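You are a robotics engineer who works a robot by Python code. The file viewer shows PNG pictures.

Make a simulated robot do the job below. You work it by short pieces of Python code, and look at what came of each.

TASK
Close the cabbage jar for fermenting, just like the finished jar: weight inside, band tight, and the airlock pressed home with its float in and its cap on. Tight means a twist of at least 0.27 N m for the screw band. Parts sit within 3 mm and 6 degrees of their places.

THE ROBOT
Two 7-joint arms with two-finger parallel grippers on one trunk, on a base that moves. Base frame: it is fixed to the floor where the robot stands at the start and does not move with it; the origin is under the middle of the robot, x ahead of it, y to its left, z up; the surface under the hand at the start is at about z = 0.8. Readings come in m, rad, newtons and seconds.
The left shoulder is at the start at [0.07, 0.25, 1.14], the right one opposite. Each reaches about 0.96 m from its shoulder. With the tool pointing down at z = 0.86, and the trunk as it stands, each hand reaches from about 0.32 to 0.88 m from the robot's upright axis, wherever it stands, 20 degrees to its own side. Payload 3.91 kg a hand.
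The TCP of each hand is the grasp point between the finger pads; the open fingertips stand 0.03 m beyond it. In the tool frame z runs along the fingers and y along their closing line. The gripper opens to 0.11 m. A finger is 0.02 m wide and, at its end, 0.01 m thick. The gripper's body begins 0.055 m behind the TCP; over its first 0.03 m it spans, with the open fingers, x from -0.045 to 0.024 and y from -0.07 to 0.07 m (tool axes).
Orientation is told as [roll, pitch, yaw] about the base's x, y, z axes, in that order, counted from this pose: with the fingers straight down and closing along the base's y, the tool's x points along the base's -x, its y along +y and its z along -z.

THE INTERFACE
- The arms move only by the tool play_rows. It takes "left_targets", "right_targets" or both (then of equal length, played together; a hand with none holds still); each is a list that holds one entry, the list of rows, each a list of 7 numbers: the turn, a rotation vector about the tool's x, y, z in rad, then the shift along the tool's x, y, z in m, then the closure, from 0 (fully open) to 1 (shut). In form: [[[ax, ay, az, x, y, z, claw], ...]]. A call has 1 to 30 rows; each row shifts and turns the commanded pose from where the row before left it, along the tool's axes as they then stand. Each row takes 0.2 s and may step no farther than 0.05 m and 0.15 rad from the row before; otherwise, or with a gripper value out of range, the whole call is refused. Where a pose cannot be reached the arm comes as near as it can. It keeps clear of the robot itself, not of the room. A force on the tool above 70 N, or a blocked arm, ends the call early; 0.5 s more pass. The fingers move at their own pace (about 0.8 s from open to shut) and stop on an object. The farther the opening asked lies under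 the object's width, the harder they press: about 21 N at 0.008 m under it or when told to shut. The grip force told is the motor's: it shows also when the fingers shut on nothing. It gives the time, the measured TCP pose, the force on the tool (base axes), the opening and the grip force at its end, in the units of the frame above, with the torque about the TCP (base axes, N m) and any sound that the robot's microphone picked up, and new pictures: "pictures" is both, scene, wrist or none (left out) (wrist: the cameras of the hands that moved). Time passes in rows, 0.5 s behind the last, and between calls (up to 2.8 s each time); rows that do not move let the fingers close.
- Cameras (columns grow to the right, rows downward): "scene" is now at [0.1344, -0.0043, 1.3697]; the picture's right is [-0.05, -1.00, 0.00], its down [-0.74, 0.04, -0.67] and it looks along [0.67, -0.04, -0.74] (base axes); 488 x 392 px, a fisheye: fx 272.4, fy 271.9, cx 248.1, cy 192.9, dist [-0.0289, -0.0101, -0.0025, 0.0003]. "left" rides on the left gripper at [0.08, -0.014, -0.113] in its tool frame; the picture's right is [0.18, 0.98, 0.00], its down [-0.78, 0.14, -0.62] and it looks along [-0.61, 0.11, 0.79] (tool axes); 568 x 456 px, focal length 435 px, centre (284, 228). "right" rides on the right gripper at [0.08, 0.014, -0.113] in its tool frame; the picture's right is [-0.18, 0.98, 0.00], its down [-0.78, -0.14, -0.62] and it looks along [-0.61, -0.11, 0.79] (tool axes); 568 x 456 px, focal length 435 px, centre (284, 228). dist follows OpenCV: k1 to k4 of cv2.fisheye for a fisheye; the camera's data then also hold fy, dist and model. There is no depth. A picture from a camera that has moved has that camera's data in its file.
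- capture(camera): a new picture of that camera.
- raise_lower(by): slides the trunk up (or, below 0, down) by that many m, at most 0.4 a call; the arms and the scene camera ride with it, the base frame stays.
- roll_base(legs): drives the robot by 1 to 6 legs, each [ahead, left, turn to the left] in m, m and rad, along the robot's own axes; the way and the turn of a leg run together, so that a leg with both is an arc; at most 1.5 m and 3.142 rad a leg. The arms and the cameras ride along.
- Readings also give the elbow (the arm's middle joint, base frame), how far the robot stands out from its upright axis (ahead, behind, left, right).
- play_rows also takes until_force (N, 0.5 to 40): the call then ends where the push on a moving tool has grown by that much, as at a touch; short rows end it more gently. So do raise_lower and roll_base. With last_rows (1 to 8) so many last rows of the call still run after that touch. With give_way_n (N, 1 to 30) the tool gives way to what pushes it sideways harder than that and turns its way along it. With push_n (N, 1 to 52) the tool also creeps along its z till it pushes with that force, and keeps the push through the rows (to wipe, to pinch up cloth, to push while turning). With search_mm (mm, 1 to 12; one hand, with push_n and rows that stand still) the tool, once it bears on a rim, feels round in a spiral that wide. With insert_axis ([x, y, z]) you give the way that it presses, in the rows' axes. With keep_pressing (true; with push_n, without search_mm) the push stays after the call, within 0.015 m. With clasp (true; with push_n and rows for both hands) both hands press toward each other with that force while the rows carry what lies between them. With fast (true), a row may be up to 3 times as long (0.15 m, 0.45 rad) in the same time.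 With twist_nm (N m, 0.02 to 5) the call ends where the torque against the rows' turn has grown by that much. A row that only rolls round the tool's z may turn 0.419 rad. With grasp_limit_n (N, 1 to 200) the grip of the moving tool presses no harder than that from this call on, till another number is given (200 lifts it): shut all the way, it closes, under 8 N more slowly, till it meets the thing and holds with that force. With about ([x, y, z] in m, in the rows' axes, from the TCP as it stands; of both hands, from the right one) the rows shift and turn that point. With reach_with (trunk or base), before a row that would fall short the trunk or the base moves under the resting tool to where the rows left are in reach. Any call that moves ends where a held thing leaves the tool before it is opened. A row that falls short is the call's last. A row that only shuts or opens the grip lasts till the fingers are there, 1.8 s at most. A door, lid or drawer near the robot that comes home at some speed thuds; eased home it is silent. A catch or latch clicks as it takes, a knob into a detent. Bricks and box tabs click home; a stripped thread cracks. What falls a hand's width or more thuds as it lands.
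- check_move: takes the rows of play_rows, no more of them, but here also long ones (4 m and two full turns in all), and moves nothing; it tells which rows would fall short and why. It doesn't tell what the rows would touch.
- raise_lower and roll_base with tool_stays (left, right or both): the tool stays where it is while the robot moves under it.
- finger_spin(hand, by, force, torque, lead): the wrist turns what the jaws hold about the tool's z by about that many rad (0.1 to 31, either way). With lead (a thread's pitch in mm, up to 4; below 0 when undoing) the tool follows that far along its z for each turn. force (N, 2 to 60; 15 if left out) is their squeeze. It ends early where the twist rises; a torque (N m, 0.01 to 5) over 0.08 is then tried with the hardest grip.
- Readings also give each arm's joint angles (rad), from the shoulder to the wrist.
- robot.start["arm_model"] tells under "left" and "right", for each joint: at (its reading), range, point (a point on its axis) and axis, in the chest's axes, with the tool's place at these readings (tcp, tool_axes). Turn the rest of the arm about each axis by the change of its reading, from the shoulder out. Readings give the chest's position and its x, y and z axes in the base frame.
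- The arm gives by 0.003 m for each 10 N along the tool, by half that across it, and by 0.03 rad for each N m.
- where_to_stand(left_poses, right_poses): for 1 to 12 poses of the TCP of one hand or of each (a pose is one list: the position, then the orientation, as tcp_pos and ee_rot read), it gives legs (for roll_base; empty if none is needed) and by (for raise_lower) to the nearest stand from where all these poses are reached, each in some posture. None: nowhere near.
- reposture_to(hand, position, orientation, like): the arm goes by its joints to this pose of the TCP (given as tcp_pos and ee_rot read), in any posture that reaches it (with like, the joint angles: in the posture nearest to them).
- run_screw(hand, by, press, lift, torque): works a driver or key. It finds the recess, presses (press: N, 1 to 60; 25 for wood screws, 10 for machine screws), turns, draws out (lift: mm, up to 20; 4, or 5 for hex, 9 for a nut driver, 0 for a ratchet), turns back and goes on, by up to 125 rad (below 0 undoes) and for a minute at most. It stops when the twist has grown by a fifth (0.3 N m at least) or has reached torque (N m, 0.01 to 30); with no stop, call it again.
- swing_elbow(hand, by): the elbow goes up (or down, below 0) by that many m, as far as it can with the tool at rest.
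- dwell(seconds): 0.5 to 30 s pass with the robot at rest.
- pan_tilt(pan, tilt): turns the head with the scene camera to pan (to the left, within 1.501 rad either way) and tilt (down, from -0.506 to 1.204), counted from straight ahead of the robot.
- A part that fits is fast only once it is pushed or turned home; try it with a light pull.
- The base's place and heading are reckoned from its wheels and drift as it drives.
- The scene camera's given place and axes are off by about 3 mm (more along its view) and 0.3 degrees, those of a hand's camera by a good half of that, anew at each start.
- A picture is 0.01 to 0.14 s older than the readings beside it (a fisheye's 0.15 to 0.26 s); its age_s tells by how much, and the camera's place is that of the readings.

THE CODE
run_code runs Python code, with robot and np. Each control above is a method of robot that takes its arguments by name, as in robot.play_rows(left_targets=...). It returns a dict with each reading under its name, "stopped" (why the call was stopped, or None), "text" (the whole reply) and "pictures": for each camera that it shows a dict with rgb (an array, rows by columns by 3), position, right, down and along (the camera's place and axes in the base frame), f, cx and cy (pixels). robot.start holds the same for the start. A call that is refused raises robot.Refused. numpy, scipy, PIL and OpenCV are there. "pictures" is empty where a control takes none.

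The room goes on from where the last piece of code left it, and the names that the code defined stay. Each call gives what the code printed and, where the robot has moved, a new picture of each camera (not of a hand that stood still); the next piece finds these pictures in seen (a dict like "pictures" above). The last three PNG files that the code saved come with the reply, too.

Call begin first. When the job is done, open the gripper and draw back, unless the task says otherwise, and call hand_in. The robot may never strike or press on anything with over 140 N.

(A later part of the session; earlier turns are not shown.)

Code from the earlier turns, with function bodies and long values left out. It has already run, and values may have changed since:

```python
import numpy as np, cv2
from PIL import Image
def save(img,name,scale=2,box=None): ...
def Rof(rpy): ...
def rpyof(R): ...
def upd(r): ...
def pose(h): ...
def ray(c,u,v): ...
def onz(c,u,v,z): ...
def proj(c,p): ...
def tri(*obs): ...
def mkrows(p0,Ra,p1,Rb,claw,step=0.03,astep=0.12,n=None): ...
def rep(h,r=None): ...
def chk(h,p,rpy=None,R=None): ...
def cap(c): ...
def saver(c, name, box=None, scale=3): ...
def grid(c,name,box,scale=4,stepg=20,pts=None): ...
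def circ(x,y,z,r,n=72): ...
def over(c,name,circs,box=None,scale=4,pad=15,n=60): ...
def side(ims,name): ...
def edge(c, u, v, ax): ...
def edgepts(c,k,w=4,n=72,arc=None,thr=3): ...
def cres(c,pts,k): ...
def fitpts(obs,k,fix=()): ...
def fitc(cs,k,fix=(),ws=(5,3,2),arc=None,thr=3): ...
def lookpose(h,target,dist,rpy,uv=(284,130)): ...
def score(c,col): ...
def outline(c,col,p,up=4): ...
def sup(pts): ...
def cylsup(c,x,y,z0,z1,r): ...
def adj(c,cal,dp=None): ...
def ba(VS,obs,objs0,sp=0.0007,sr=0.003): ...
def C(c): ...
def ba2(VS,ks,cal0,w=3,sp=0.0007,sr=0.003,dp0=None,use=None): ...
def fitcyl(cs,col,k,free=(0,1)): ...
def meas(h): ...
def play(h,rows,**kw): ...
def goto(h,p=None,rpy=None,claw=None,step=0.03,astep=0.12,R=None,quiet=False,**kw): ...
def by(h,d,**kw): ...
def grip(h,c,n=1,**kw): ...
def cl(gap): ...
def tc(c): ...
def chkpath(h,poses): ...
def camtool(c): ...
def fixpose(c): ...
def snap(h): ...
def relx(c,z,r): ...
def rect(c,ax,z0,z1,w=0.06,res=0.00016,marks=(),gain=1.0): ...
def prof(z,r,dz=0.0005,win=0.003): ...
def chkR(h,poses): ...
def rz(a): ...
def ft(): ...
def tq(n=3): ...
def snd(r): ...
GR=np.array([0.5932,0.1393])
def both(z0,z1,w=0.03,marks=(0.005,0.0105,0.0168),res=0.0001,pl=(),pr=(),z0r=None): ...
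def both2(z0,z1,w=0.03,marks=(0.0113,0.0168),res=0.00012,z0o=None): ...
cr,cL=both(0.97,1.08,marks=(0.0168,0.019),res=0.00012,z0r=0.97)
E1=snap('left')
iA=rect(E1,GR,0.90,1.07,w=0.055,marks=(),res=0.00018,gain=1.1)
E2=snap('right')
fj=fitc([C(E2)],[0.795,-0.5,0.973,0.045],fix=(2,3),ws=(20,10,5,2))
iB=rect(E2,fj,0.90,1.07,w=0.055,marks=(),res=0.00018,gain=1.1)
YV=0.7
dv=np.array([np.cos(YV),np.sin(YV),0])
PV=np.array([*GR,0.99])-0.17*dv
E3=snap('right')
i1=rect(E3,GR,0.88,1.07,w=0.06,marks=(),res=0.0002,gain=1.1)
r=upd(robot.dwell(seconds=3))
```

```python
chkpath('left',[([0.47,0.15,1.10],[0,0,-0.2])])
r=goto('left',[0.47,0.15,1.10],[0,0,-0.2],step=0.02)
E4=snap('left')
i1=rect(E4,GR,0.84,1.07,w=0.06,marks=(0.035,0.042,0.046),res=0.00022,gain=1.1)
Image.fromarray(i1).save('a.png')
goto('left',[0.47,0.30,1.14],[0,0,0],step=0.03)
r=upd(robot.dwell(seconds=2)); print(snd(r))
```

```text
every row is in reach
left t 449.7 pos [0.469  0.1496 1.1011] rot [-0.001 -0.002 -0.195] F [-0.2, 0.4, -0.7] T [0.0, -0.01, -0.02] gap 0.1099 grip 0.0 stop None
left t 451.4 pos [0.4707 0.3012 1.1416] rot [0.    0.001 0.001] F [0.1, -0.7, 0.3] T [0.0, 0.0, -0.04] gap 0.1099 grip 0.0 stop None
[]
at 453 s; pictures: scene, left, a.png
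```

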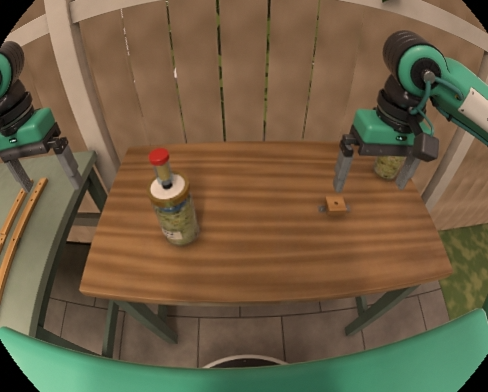

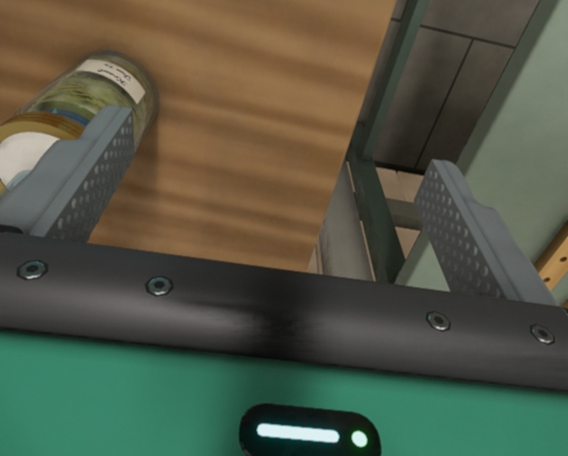

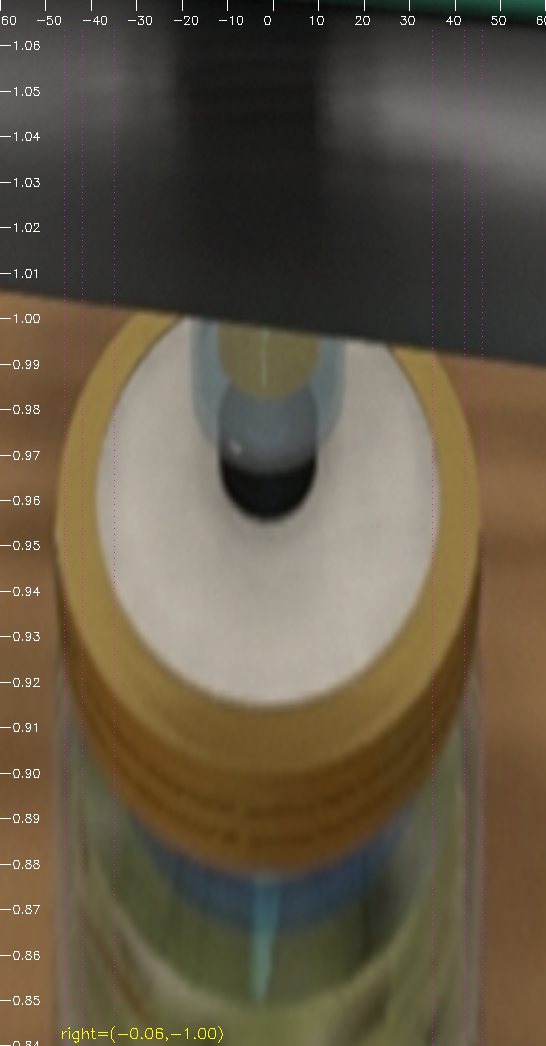

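Request:
hand_in()

```text
Handed in.
```

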